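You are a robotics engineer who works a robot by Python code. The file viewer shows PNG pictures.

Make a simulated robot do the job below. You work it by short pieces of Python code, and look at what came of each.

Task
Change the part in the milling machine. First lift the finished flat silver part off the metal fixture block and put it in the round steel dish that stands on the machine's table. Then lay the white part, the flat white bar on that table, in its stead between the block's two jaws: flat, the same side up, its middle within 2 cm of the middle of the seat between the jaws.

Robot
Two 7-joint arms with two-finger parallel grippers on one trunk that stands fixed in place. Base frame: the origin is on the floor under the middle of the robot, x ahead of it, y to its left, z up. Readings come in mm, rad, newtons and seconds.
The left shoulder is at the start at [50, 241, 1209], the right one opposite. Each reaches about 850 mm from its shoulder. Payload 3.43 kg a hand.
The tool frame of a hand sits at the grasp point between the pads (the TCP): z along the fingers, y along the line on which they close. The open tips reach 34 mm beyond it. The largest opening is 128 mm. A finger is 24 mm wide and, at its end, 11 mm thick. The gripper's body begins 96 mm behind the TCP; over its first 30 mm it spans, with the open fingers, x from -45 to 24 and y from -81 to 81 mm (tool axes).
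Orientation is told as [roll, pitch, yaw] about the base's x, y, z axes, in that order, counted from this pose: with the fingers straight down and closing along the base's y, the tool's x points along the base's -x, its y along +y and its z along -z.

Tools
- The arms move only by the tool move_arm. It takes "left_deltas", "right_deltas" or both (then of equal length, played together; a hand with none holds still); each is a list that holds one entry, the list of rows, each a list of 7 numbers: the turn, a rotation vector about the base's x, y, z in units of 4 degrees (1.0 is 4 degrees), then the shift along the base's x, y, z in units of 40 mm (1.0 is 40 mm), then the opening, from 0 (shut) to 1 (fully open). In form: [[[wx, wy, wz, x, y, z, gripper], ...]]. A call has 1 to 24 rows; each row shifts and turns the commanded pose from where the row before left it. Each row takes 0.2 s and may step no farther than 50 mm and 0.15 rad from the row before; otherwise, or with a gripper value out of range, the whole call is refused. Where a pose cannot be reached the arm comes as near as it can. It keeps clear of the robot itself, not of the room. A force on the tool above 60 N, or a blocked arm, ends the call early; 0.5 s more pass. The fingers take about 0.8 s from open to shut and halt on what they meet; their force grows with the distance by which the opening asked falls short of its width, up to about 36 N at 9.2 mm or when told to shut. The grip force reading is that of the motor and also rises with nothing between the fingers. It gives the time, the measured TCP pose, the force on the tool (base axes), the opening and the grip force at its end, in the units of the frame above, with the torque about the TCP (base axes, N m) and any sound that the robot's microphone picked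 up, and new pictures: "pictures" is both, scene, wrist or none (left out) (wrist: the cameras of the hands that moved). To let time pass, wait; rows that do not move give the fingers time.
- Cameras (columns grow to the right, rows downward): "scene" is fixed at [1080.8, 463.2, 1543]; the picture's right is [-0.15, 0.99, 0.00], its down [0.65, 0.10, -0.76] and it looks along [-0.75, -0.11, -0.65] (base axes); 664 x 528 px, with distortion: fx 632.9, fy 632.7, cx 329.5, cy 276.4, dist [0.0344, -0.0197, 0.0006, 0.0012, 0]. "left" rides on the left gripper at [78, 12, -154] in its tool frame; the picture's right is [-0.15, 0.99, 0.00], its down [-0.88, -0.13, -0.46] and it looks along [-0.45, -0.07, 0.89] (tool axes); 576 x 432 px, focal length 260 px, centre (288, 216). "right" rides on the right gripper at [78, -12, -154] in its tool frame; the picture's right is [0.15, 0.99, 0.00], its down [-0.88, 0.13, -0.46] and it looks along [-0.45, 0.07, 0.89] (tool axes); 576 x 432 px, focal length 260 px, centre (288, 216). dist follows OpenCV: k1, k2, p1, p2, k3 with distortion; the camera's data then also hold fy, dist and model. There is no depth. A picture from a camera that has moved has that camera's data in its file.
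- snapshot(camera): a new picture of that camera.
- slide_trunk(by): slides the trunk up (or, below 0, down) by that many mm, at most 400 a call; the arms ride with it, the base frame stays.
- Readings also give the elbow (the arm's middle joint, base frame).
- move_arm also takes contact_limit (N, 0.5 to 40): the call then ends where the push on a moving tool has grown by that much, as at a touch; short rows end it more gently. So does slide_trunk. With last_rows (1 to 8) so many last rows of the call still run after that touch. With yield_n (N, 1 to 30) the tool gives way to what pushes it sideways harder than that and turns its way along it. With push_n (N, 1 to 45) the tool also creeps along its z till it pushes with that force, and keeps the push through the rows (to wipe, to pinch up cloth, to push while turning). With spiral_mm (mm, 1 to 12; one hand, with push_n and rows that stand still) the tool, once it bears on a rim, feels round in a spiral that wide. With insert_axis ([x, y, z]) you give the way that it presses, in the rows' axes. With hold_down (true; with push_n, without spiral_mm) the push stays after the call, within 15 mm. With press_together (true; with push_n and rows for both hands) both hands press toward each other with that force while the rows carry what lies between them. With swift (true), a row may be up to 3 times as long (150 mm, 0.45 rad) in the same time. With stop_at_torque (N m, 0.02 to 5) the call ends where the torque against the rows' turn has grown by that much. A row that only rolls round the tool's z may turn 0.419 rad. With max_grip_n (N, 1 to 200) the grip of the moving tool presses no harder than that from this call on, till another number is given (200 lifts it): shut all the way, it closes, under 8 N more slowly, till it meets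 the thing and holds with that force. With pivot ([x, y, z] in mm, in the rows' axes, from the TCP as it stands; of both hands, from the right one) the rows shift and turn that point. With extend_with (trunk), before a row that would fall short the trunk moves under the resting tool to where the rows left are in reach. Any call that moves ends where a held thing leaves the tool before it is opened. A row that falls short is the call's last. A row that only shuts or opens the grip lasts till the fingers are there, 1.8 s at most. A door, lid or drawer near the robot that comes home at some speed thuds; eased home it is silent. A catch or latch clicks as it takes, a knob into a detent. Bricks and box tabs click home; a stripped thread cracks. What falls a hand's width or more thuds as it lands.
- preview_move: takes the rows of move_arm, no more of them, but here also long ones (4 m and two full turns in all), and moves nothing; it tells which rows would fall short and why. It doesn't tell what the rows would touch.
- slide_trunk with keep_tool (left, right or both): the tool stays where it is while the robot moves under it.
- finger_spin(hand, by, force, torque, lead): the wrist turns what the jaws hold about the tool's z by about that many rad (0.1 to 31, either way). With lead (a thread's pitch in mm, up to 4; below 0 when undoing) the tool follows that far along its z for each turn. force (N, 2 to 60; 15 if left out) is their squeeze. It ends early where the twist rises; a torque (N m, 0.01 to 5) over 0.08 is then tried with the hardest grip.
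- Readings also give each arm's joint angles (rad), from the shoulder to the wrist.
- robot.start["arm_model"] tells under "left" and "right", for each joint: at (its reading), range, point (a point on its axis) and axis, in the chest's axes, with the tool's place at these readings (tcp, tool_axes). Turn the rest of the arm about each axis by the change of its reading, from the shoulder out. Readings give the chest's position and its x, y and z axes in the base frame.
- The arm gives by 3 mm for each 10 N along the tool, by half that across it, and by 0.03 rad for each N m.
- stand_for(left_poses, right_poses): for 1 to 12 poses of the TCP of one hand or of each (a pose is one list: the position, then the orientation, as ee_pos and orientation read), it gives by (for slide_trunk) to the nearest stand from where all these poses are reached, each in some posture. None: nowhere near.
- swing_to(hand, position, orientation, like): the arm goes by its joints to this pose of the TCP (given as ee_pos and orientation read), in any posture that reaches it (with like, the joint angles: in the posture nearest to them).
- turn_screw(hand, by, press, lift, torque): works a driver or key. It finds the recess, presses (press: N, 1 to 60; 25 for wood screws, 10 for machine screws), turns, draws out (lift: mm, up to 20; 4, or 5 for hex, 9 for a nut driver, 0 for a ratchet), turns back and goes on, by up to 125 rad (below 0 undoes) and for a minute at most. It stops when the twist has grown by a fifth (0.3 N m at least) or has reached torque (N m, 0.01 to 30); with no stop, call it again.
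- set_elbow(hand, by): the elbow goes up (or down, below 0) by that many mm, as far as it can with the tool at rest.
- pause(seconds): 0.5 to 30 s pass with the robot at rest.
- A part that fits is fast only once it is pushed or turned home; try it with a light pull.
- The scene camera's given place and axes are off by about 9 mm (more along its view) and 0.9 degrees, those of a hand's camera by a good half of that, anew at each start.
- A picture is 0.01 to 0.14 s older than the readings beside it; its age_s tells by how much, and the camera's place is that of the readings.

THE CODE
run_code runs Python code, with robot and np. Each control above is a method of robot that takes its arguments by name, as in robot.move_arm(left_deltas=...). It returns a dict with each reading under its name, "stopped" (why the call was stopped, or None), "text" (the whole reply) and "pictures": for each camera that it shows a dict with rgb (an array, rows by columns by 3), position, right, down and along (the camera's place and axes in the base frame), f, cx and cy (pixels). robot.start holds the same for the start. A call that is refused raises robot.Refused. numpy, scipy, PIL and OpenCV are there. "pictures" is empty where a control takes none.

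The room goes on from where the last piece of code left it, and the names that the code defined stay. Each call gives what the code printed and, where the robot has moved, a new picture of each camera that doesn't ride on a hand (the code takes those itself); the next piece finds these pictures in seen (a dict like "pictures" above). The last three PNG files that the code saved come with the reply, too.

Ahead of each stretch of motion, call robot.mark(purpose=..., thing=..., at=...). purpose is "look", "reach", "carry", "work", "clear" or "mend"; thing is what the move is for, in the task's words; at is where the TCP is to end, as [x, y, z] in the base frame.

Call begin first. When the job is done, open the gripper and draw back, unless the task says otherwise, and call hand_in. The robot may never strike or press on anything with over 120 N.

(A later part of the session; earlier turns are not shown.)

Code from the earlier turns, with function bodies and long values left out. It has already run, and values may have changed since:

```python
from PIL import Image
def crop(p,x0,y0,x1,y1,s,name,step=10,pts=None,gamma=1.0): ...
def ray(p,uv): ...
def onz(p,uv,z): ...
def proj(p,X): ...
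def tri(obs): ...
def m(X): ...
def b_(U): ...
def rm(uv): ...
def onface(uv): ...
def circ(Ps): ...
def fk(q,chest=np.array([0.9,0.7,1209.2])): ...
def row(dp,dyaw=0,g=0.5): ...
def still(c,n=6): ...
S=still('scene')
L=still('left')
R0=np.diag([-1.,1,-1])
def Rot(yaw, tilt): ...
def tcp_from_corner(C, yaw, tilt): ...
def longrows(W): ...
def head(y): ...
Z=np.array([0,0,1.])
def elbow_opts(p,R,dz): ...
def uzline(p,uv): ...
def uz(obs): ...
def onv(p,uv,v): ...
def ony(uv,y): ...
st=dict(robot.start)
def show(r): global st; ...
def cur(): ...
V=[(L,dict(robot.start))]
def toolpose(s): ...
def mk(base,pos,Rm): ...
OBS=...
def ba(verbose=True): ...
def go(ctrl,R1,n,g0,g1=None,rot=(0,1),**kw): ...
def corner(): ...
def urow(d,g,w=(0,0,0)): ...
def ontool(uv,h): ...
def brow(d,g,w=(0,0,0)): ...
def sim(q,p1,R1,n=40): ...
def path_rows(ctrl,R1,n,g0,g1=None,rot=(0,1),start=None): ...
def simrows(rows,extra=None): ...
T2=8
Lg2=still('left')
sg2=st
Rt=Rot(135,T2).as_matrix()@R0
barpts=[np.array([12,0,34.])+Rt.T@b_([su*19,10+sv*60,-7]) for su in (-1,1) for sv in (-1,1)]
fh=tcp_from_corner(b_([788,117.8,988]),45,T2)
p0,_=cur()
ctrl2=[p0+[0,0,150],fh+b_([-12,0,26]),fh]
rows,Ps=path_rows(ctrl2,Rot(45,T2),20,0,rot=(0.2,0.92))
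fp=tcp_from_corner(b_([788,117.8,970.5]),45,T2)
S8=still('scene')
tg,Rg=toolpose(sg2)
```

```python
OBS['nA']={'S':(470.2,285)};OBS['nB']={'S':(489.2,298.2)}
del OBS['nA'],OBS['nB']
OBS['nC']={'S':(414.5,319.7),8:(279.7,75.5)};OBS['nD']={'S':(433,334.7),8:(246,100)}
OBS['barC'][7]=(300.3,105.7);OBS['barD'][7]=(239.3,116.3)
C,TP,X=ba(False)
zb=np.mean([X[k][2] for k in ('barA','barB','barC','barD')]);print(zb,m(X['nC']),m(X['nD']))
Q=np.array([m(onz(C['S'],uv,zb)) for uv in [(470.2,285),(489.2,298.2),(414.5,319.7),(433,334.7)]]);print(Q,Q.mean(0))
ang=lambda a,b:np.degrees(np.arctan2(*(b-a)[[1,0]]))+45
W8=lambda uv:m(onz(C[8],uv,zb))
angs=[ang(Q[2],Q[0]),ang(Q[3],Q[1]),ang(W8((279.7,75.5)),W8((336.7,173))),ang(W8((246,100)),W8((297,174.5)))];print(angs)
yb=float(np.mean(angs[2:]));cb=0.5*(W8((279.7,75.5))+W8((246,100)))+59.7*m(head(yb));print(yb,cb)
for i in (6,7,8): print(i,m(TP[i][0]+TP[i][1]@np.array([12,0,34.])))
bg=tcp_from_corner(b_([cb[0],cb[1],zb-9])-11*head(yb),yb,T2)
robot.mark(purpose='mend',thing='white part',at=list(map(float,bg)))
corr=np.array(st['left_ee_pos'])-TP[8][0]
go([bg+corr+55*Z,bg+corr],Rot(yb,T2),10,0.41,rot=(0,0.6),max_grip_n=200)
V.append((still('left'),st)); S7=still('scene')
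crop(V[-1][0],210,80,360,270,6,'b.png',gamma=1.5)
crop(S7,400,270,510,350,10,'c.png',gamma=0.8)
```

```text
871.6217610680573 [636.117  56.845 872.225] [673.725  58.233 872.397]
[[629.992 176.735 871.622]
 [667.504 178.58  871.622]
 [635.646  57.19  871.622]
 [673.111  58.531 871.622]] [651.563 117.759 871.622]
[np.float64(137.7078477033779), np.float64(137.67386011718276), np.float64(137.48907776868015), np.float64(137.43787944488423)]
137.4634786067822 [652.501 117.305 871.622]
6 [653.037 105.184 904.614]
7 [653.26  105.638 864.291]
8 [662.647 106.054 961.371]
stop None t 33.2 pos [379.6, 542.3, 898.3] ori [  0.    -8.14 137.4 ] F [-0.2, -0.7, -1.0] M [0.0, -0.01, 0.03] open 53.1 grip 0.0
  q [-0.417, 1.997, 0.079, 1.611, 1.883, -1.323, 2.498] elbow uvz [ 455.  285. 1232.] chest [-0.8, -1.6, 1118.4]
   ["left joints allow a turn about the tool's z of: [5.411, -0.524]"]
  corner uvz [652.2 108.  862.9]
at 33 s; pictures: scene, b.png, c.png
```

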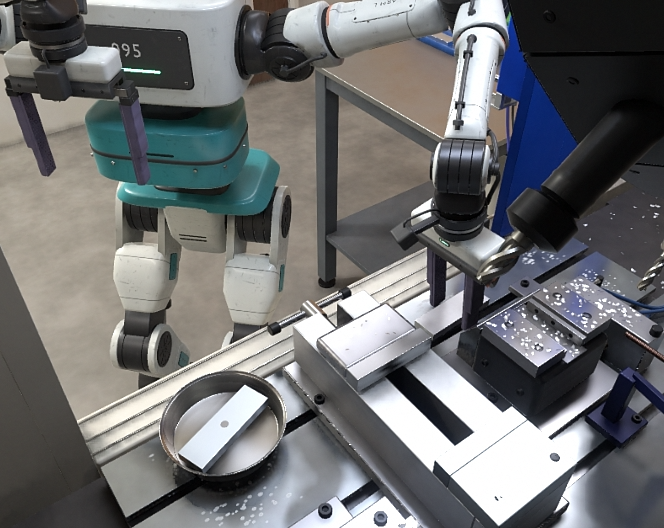

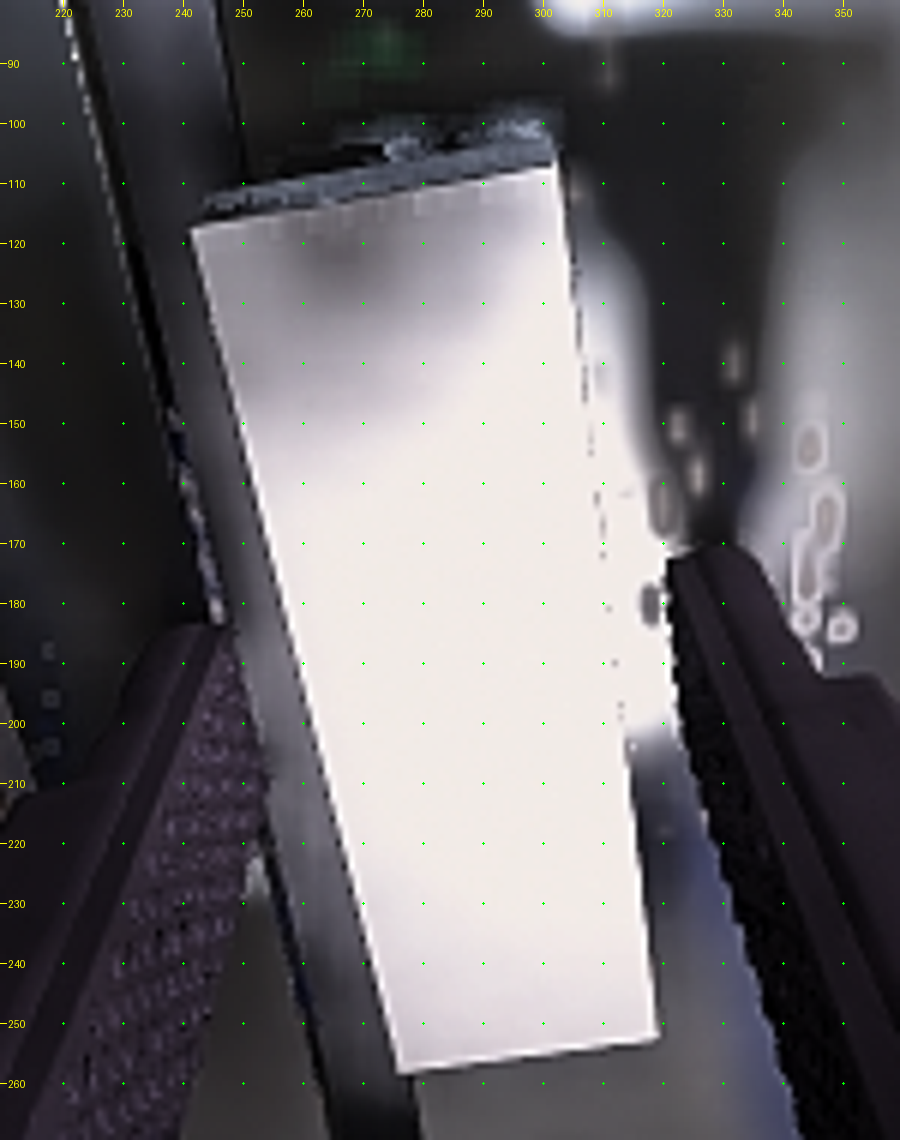

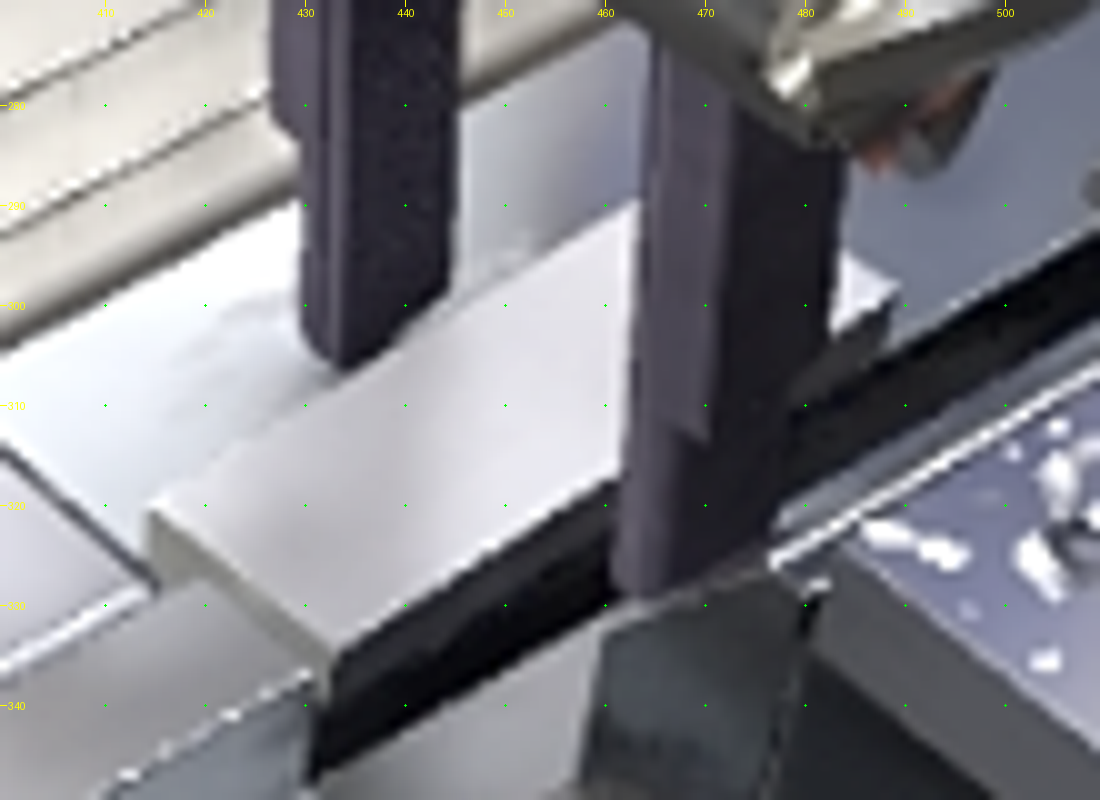

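```python
show(robot.move_arm(left_deltas=[[urow([-0.2,0,-1.2],0.35),urow([0,0,0],0)]]));print(corner())
Lg2=still('left');sg2=st
robot.mark(purpose='carry',thing='white part',at=list(map(float,fp)))
show(robot.move_arm(left_deltas=[[urow([0,0,d],0) for d in (2,4,7,8,6,3,0,0)]]));print(corner())
Lc=still('left');S7=still('scene')
crop(Lg2,210,80,360,270,6,'a.png',gamma=1.5)
crop(Lc,210,80,360,270,6,'b.png',gamma=1.5)
crop(S7,400,255,510,350,10,'c.png',gamma=0.8)
```

```text
stop None t 34.4 pos [379.3, 541.9, 895.0] ori [ -0.11  -8.02 137.34] F [0.9, -0.3, -0.2] M [0.01, 0.0, 0.01] open 37.3 grip 36.4
  q [-0.41, 1.993, 0.072, 1.618, 1.876, -1.319, 2.501] elbow uvz [ 454.  286. 1229.] chest [-0.8, -1.6, 1118.4]
   ["left joints allow a turn about the tool's z of: [5.411, -0.524]"]
[651.7 107.8 859.7]
stop None t 36.1 pos [380.2, 541.1, 925.5] ori [  0.    -8.02 137.34] F [-0.4, 0.1, -0.8] M [0.0, -0.03, -0.03] open 37.3 grip 36.0
  q [-0.346, 2.014, 0.077, 1.606, 1.906, -1.391, 2.484] elbow uvz [ 450.  287. 1240.] chest [-0.7, -1.5, 1118.4]
   ["left joints allow a turn about the tool's z of: [5.411, -0.524]"]
[651.7 106.6 890.2]
at 36 s; pictures: scene, a.png, b.png, c.png
```

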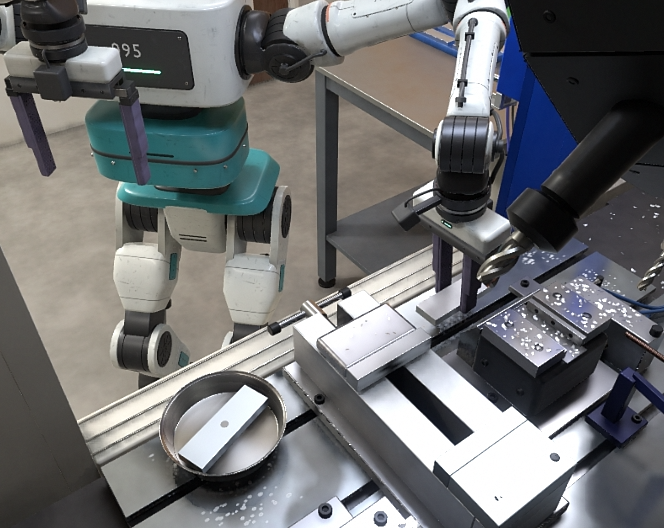

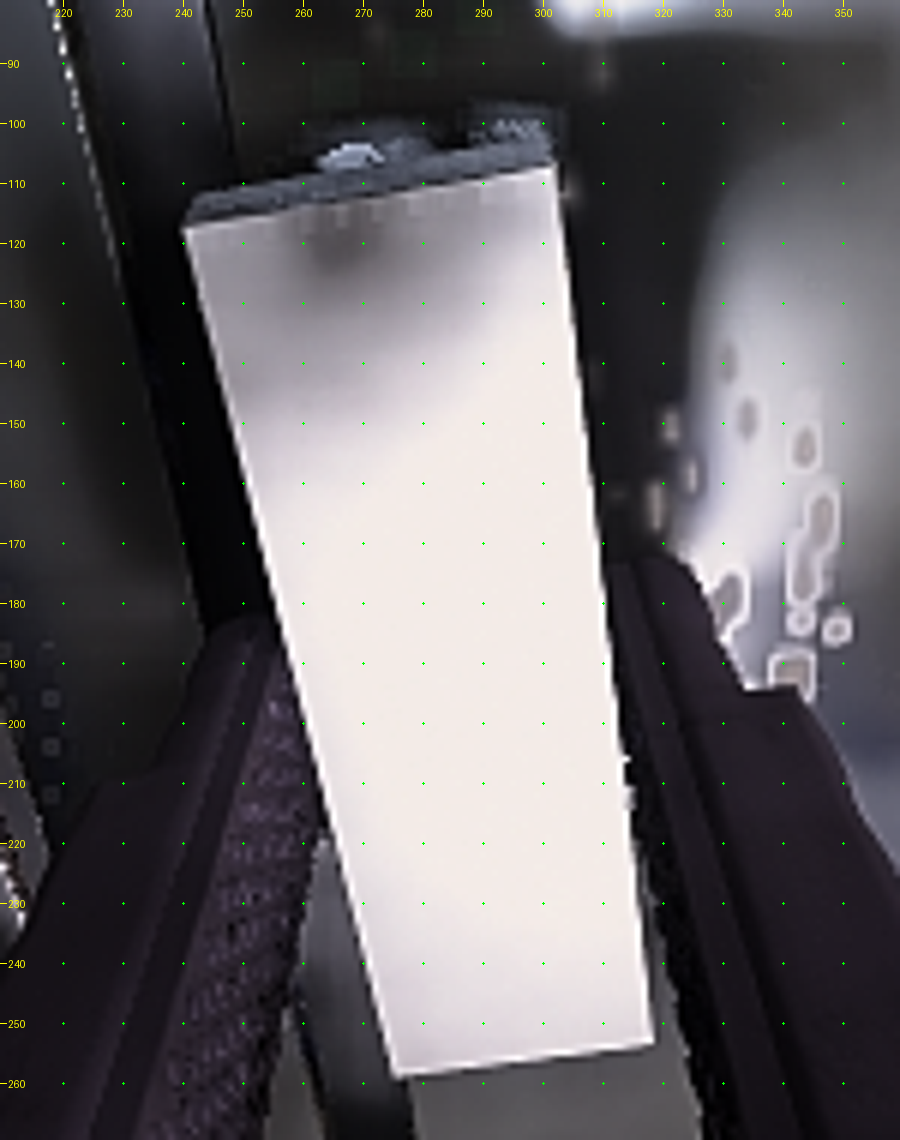

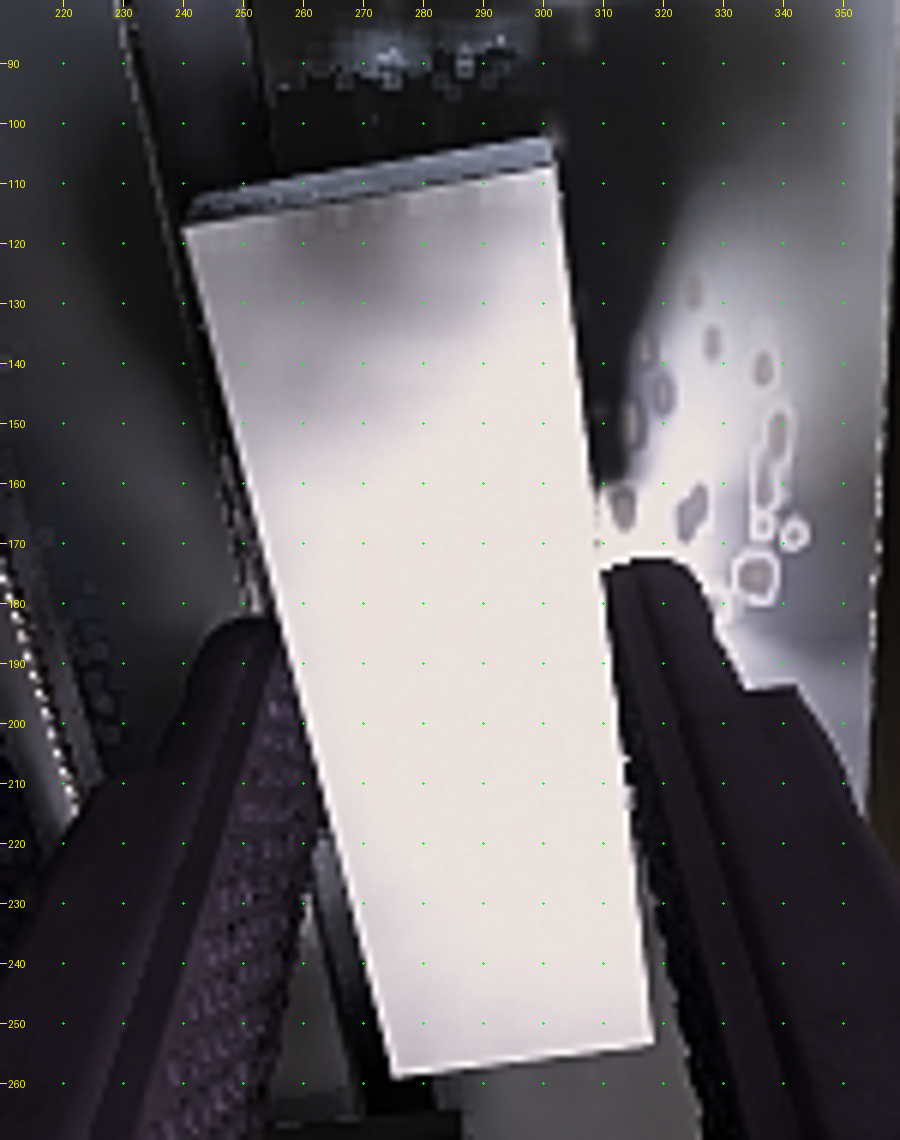

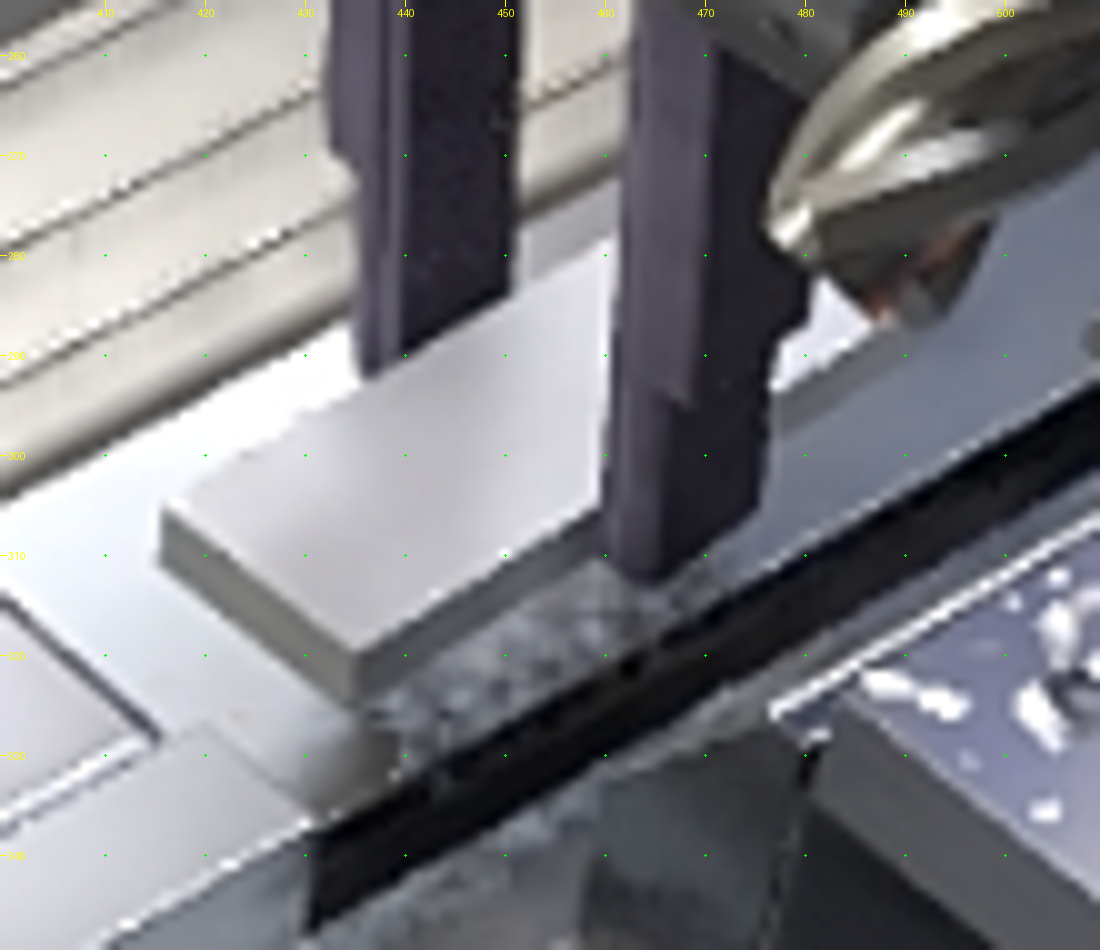

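```python
fh=tcp_from_corner(b_([787.5,117.8,984]),45,T2)
p0,_=cur()
ctrl2=[p0+[0,0,118],fh+b_([-12,0,25]),fh]
go(ctrl2,Rot(45,T2),22,0,rot=(0.1,0.92))
V.append((still('left'),st)); S8=still('scene');print(len(V))
crop(V[-1][0],165,80,395,270,6,'b.png',gamma=0.8)
crop(S8,470,250,630,390,8,'c.png',gamma=0.8)
```

```text
stop None t 40.8 pos [477.5, 646.8, 1022.5] ori [ 0.   -8.31 45.03] F [0.5, 0.3, -1.7] M [0.01, 0.03, -0.01] open 37.3 grip 35.7
  q [-0.742, 2.143, 0.478, 0.852, 2.046, -1.464, 0.412] elbow uvz [ 478.  223. 1239.] chest [-0.7, -1.4, 1118.4]
   ["left joints allow a turn about the tool's z of: [3.316, -2.618]"]
  corner uvz [788.  119.7 987.1]
11
at 41 s; pictures: scene, b.png, c.png
```

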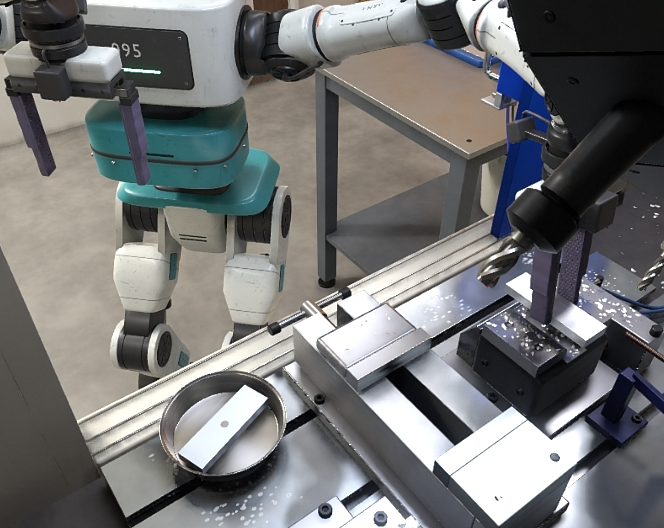

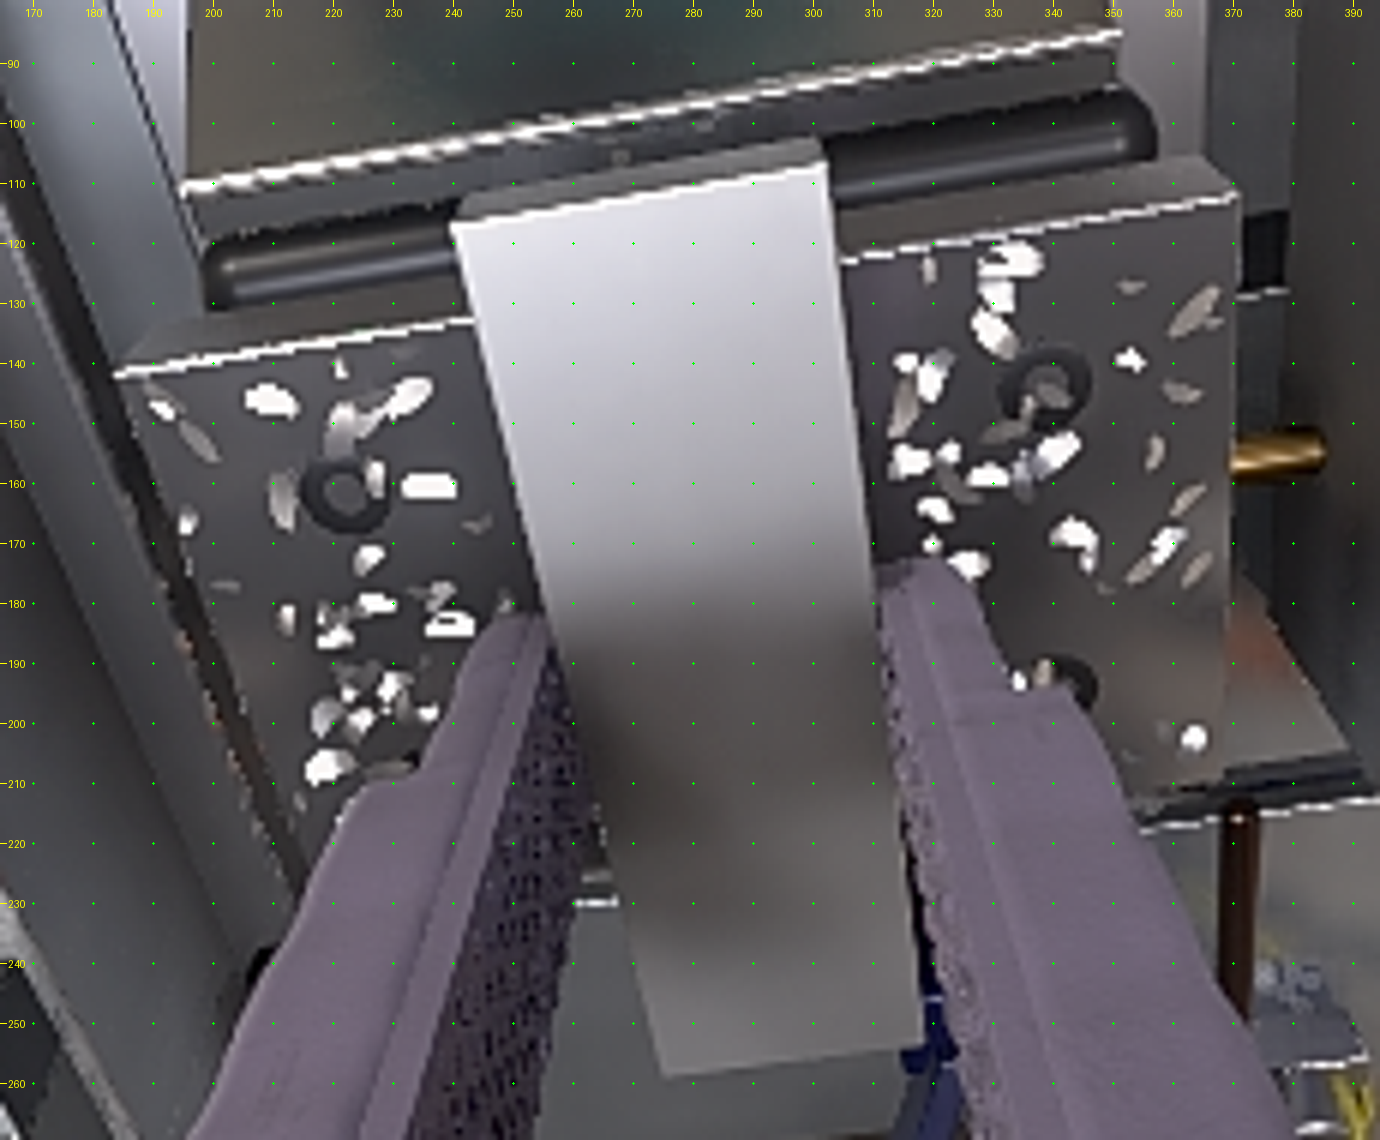

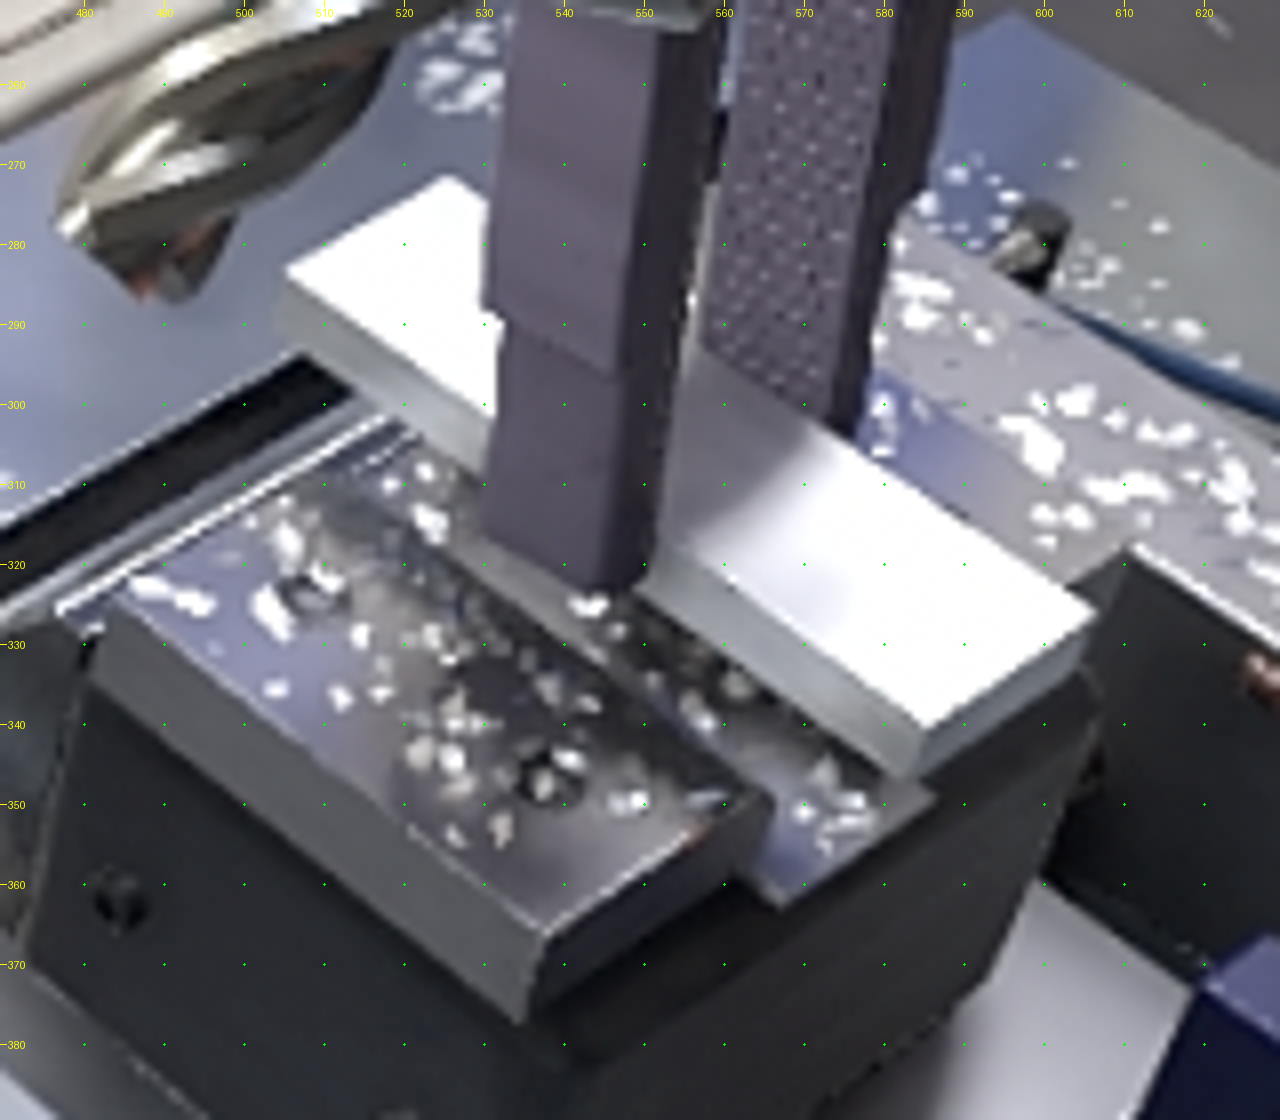

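```python
for k,uv in {'Lb1':(338.7,144),'Rb1':(222,162),'LjNo':(371.3,111.7),'RjNo':(183,142)}.items(): OBS[k][10]=uv
OBS['wNL']={'S':(525.7,271.3),10:(302.2,106.7)}
OBS['wNR']={'S':(505,283.3),10:(239.7,117.3)}
OBS['wFL']={'S':(606.7,325.7),10:(318.5,253.2)}
OBS['wFR']={'S':(585.2,340.3),10:(275,259)}
C,TP,X=ba(False)
for k in ('NL','NR','FL','FR'): print(k,m(X['w'+k]),m(X['w'+k]-X['f'+k]))
for k in ('Lb1','Rb1','LjNo','RjNo'): print(k,proj(C[10],X[k])-OBS[k][10])
print(m(TP[10][0]+TP[10][1]@np.array([12,0,34.])),[m(X[k]) for k in ('LjNi','RjNi','RjFi','hole')])
```

```text
NL [738.854 137.923 997.356] [ 0.584  0.893 21.101]
NR [739.108 100.157 996.922] [ 0.688  0.68  20.655]
FL [857.923 138.132 997.963] [ 0.347  1.044 21.765]
FR [858.081 100.231 997.73 ] [ 0.643  0.962 22.02 ]
Lb1 [0.107 0.036]
Rb1 [ 0.132 -0.515]
LjNo [-0.272  0.093]
RjNo [-0.018  0.135]
[787.976 119.042 986.294] [array([756.439, 139.368, 969.364]), array([756.278,  96.862, 969.815]), array([840.207,  96.562, 969.354]), array([797.526, 118.173, 976.393])]
at 41 s; pictures: none, as the robot has not moved
```

```python
w=b_([0,0.15,0])
rows=[urow([-0.1,-0.4,-3],0,w),urow([-0.1,-0.4,-4.5],0,w),urow([0,-0.1,-4],0,w),urow([0,0,-2],0)]+[urow([0,0,-0.9],0)]*9
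show(robot.move_arm(left_deltas=[rows],contact_limit=3.5));print(corner())
V.append((still('left'),st)); S9=still('scene');print(len(V))
crop(V[-1][0],165,80,395,270,6,'b.png',gamma=0.8)
crop(S9,470,250,630,390,8,'c.png',gamma=0.8)
```

```text
stop stopped in row 10 (left hand): the force on the tool changed by as much as was asked; the commanded pose now lies on the row's line, as far along as the tool got t 43.2 pos [479.9, 646.2, 1005.4] ori [ 0.06 -7.56 45.15] F [-0.4, 0.9, 0.1] M [-0.01, 0.02, 0.0] open 37.3 grip 35.8
  q [-0.77, 2.131, 0.48, 0.862, 2.051, -1.443, 0.417] elbow uvz [ 483.  221. 1231.] chest [-0.8, -1.6, 1118.4]
   ["left joints allow a turn about the tool's z of: [3.316, -2.618]", "stopped in row 10 (left hand): the force on the tool changed by as much as was asked; the commanded pose now lies on the row's line, as far along as the tool got"]
[788.9 117.6 970.1]
12
at 43 s; pictures: scene, b.png, c.png
```

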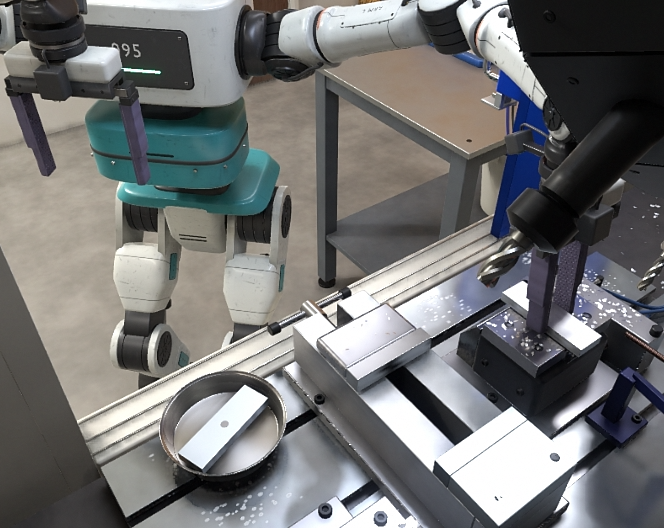

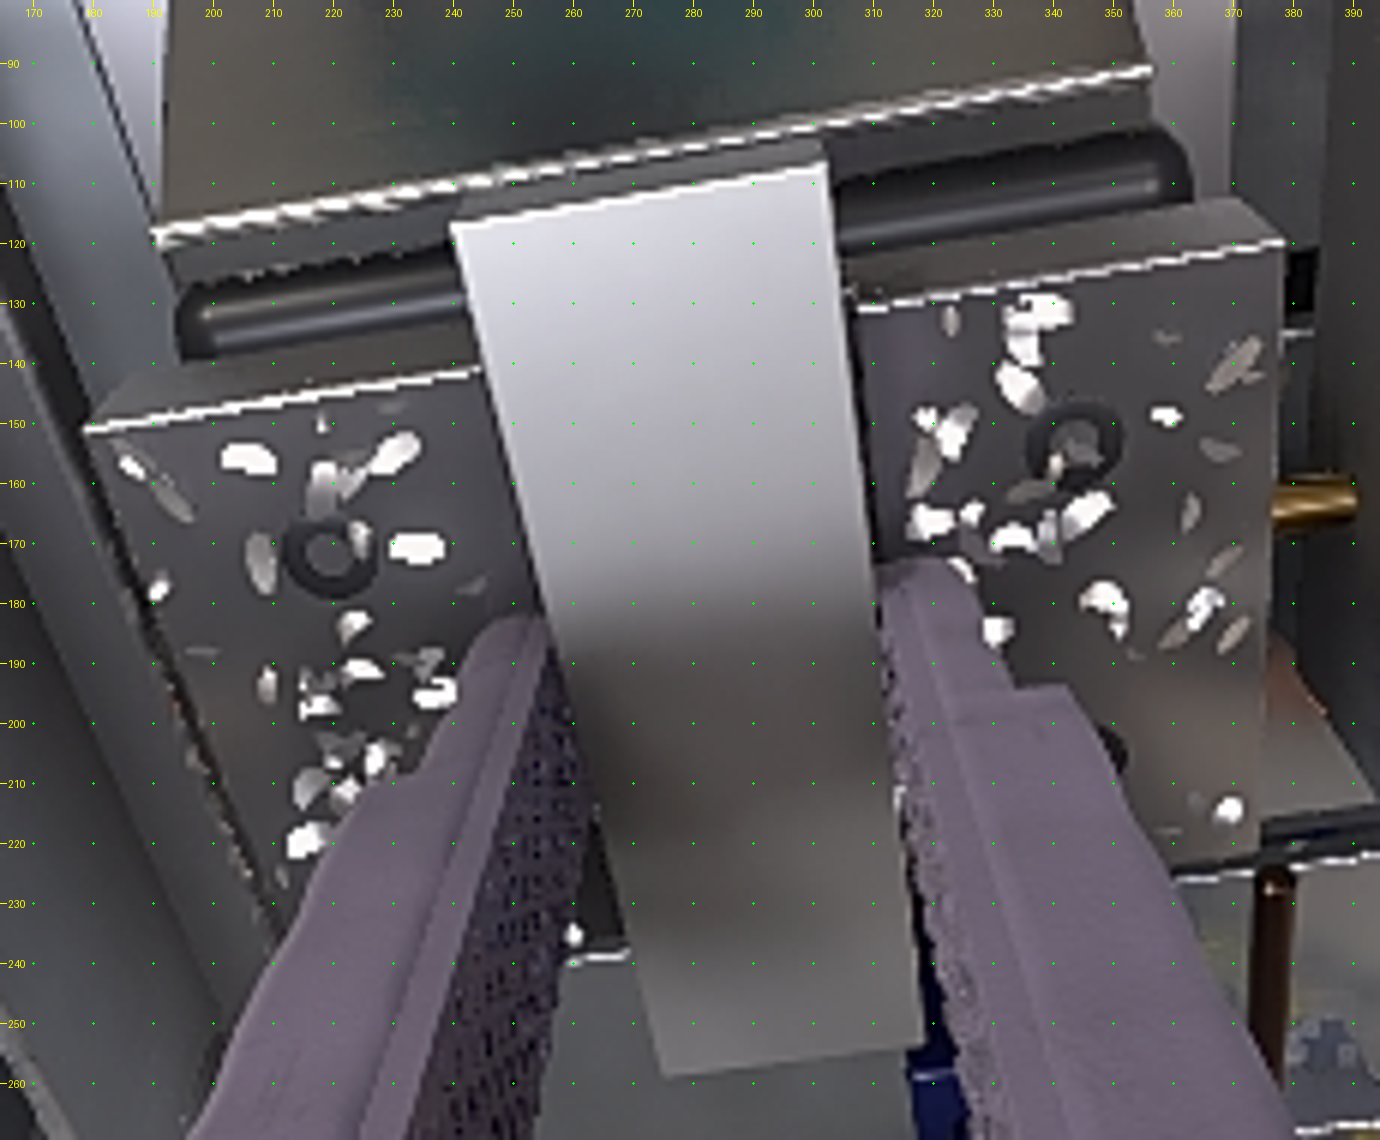

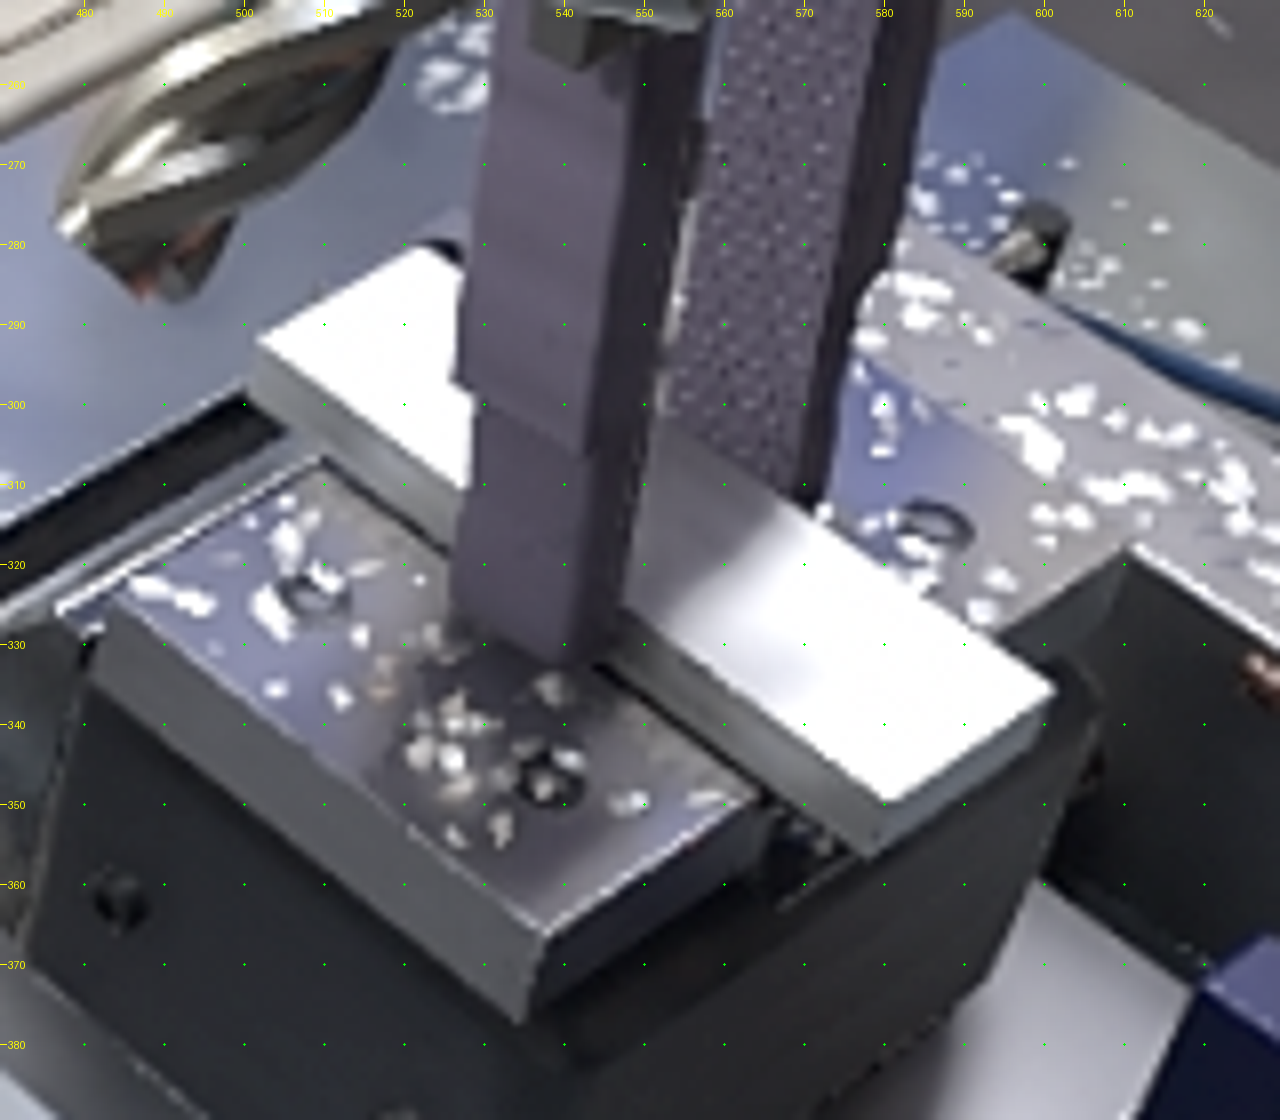

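```python
endp=b_([560,60,1130])
robot.mark(purpose='clear',thing='white part',at=list(map(float,endp)))
show(robot.move_arm(left_deltas=[[urow([0,0,0],0.32),urow([0,0,1],0.42),urow([0,0,6],0.45),urow([-2,0,14],0.5),urow([-5,0,18],0.55)]]));print(corner())
V.append((still('left'),st)); S9=still('scene');print(len(V))
crop(V[-1][0],175,75,385,255,6,'b.png',gamma=0.8)
crop(S9,470,270,630,400,8,'c.png',gamma=0.6)
```

```text
stop None t 45.1 pos [474.2, 640.4, 1046.5] ori [ 0.   -7.68 44.98] F [-0.2, 0.5, -0.4] M [0.01, -0.02, 0.01] open 70.5 grip 0.1
  q [-0.696, 2.162, 0.483, 0.843, 2.042, -1.531, 0.417] elbow uvz [ 474.  224. 1247.] chest [-0.8, -1.6, 1118.4]
   ["left joints allow a turn about the tool's z of: [3.316, -2.618]"]
[ 780.8  117.5 1011.2]
13
at 45 s; pictures: scene, b.png, c.png
```

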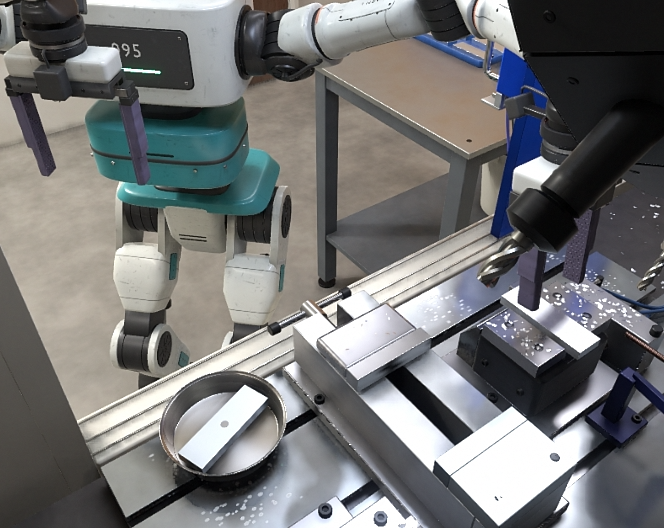

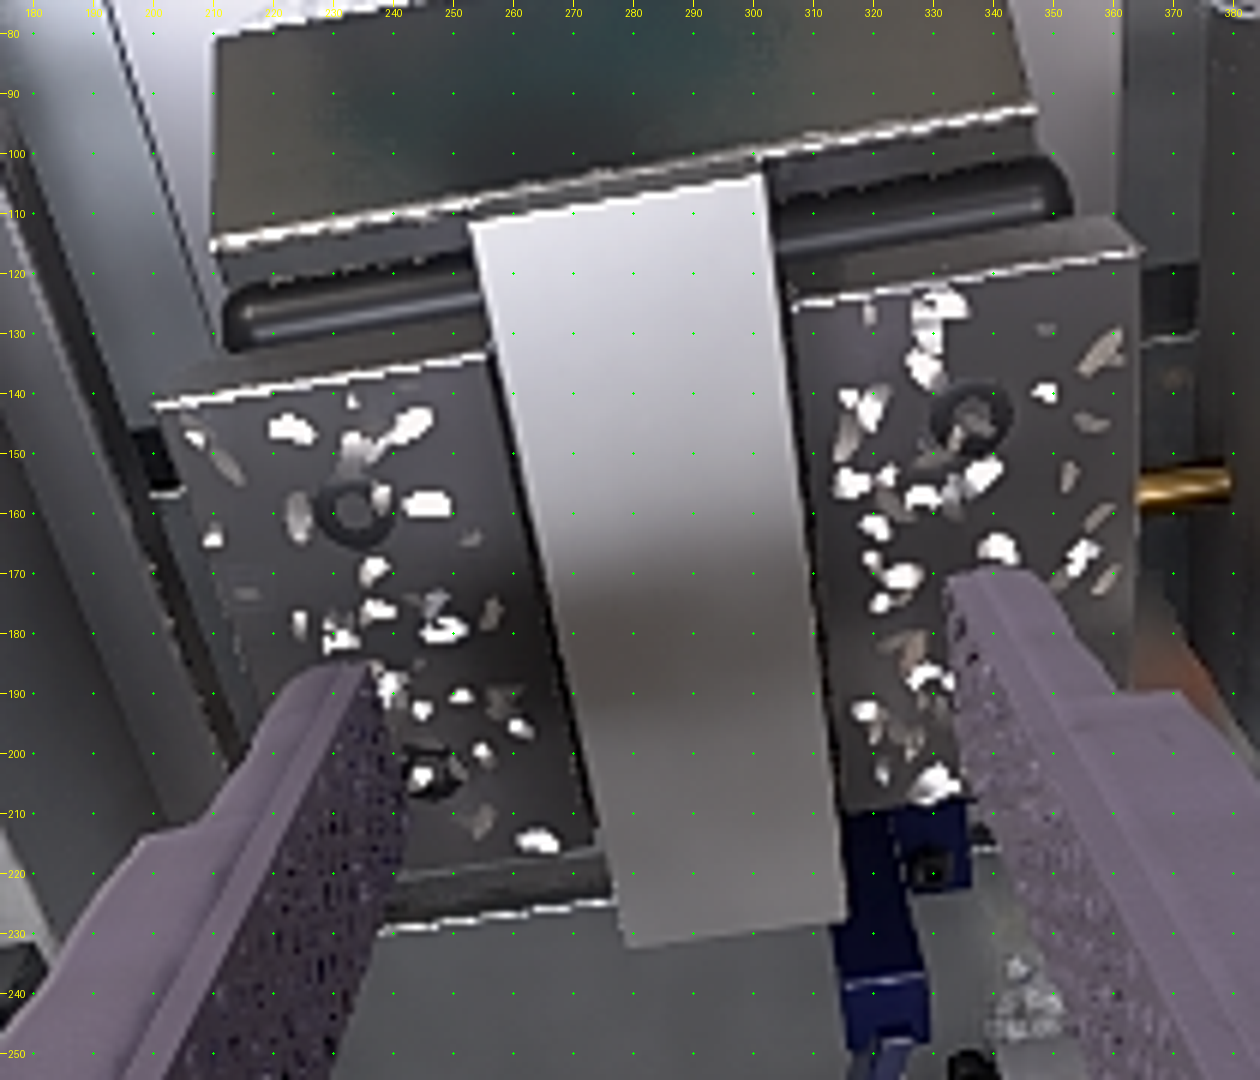

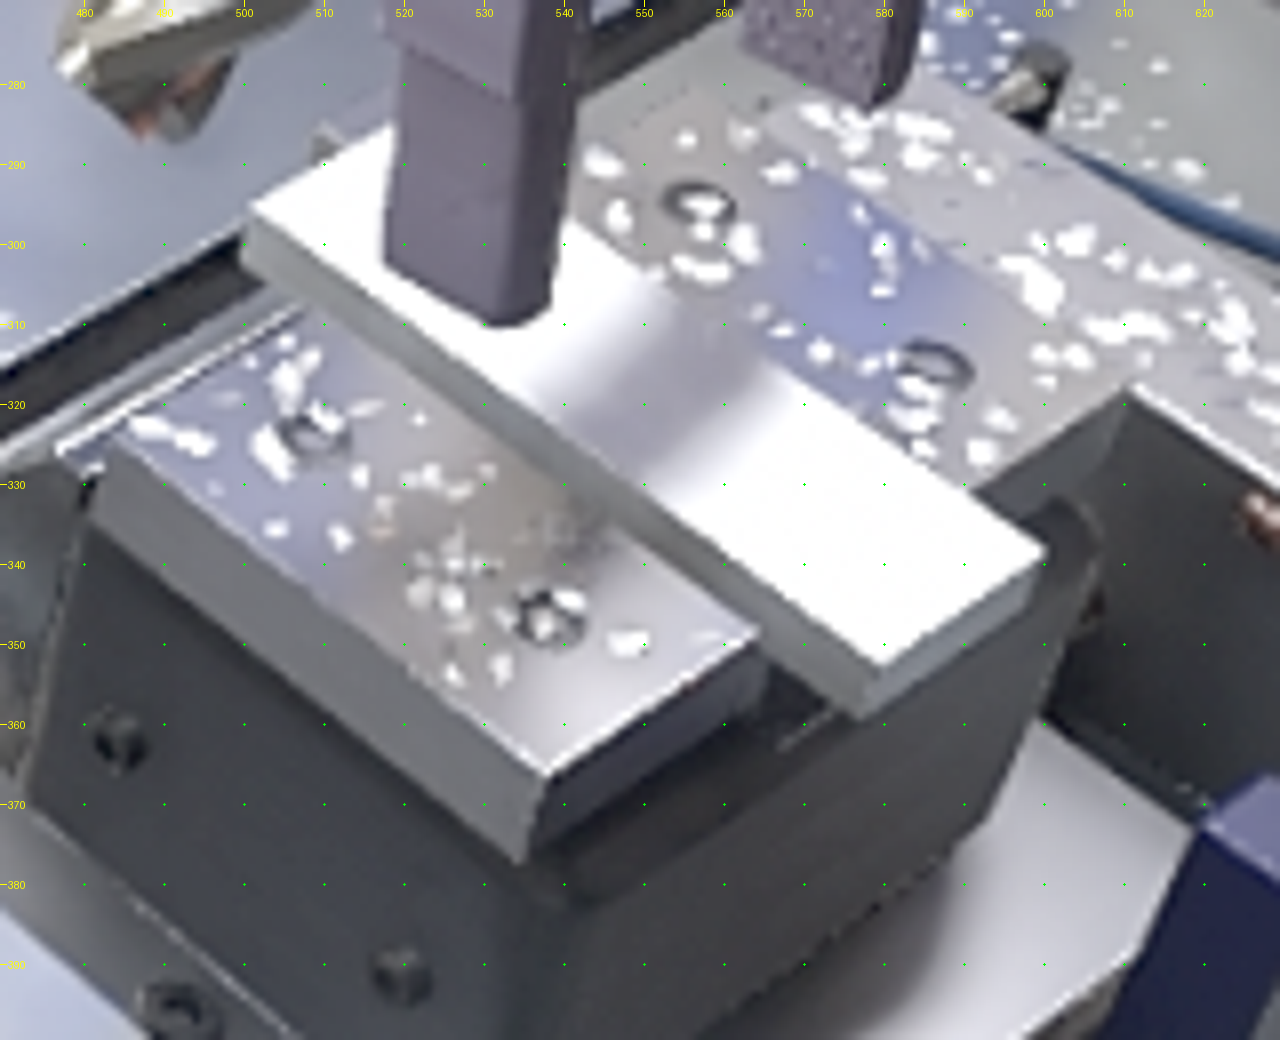

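```python
endp=b_([570,-30,1160])
q,E=sim(st['left_joint angles'],endp,Rot(45,0),n=12);print(E.round(),q)
if E[:,1].max()<295:
    robot.mark(purpose='clear',thing='white part',at=list(map(float,endp)))
    go([endp],Rot(45,0),11,0.55,1.0)
SF=still('scene');LF=still('left')
W=[tri([(C['S'],a),(mk(L,toolpose(V[12][1])[0]+toolpose(V[12][1])[1]@C['tool']['position'],toolpose(V[12][1])[1]@np.array([C['tool'][k] for k in ('right','down','along')]).T),b)])[0] for a,b in [((500.8,295.3),(252.5,112)),((600.3,338.5),(315.7,227.7)),((579.3,353.2),(278.7,232.3))]]
print([m(w) for w in W],'middle',m(0.5*(W[0]+W[1])),'seat',m(0.5*(X['LjNi']+X['RjFi'])))
Image.fromarray(np.vstack([S['rgb'][240:],SF['rgb'][240:]])).resize((1328,1152),Image.LANCZOS).save('a.png')
Image.fromarray(LF['rgb']).resize((1152,864),Image.LANCZOS).save('b.png')
```

```text
[[ 469.  230. 1253.]
 [ 463.  236. 1260.]
 [ 458.  240. 1266.]
 [ 453.  243. 1272.]
 [ 449.  244. 1278.]
 [ 445.  244. 1284.]
 [ 441.  243. 1291.]
 [ 437.  240. 1297.]
 [ 433.  237. 1304.]
 [ 429.  232. 1312.]
 [ 425.  227. 1319.]
 [ 420.  221. 1326.]] [-0.338  2.352  0.59   1.431  2.287 -1.761  1.084]
stop None t 47.7 pos [424.2, 382.2, 1159.4] ori [ 0.11 -0.06 44.81] F [0.4, -0.4, -0.4] M [0.01, 0.01, -0.01] open 127.6 grip 0.1
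  q [-0.342, 2.353, 0.592, 1.429, 2.283, -1.763, 1.082] elbow uvz [ 422.  221. 1329.] chest [-0.8, -1.7, 1118.4]
   ["left joints allow a turn about the tool's z of: [4.189, -2.094]"]
  corner uvz [ 558.2  -29.6 1125.4]
[array([738.998,  99.762, 976.178]), array([857.963, 137.892, 976.85 ]), array([857.966,  99.889, 975.956])] middle [798.481 118.827 976.514] seat [798.323 117.965 969.359]
at 48 s; pictures: scene, a.png, b.png
```

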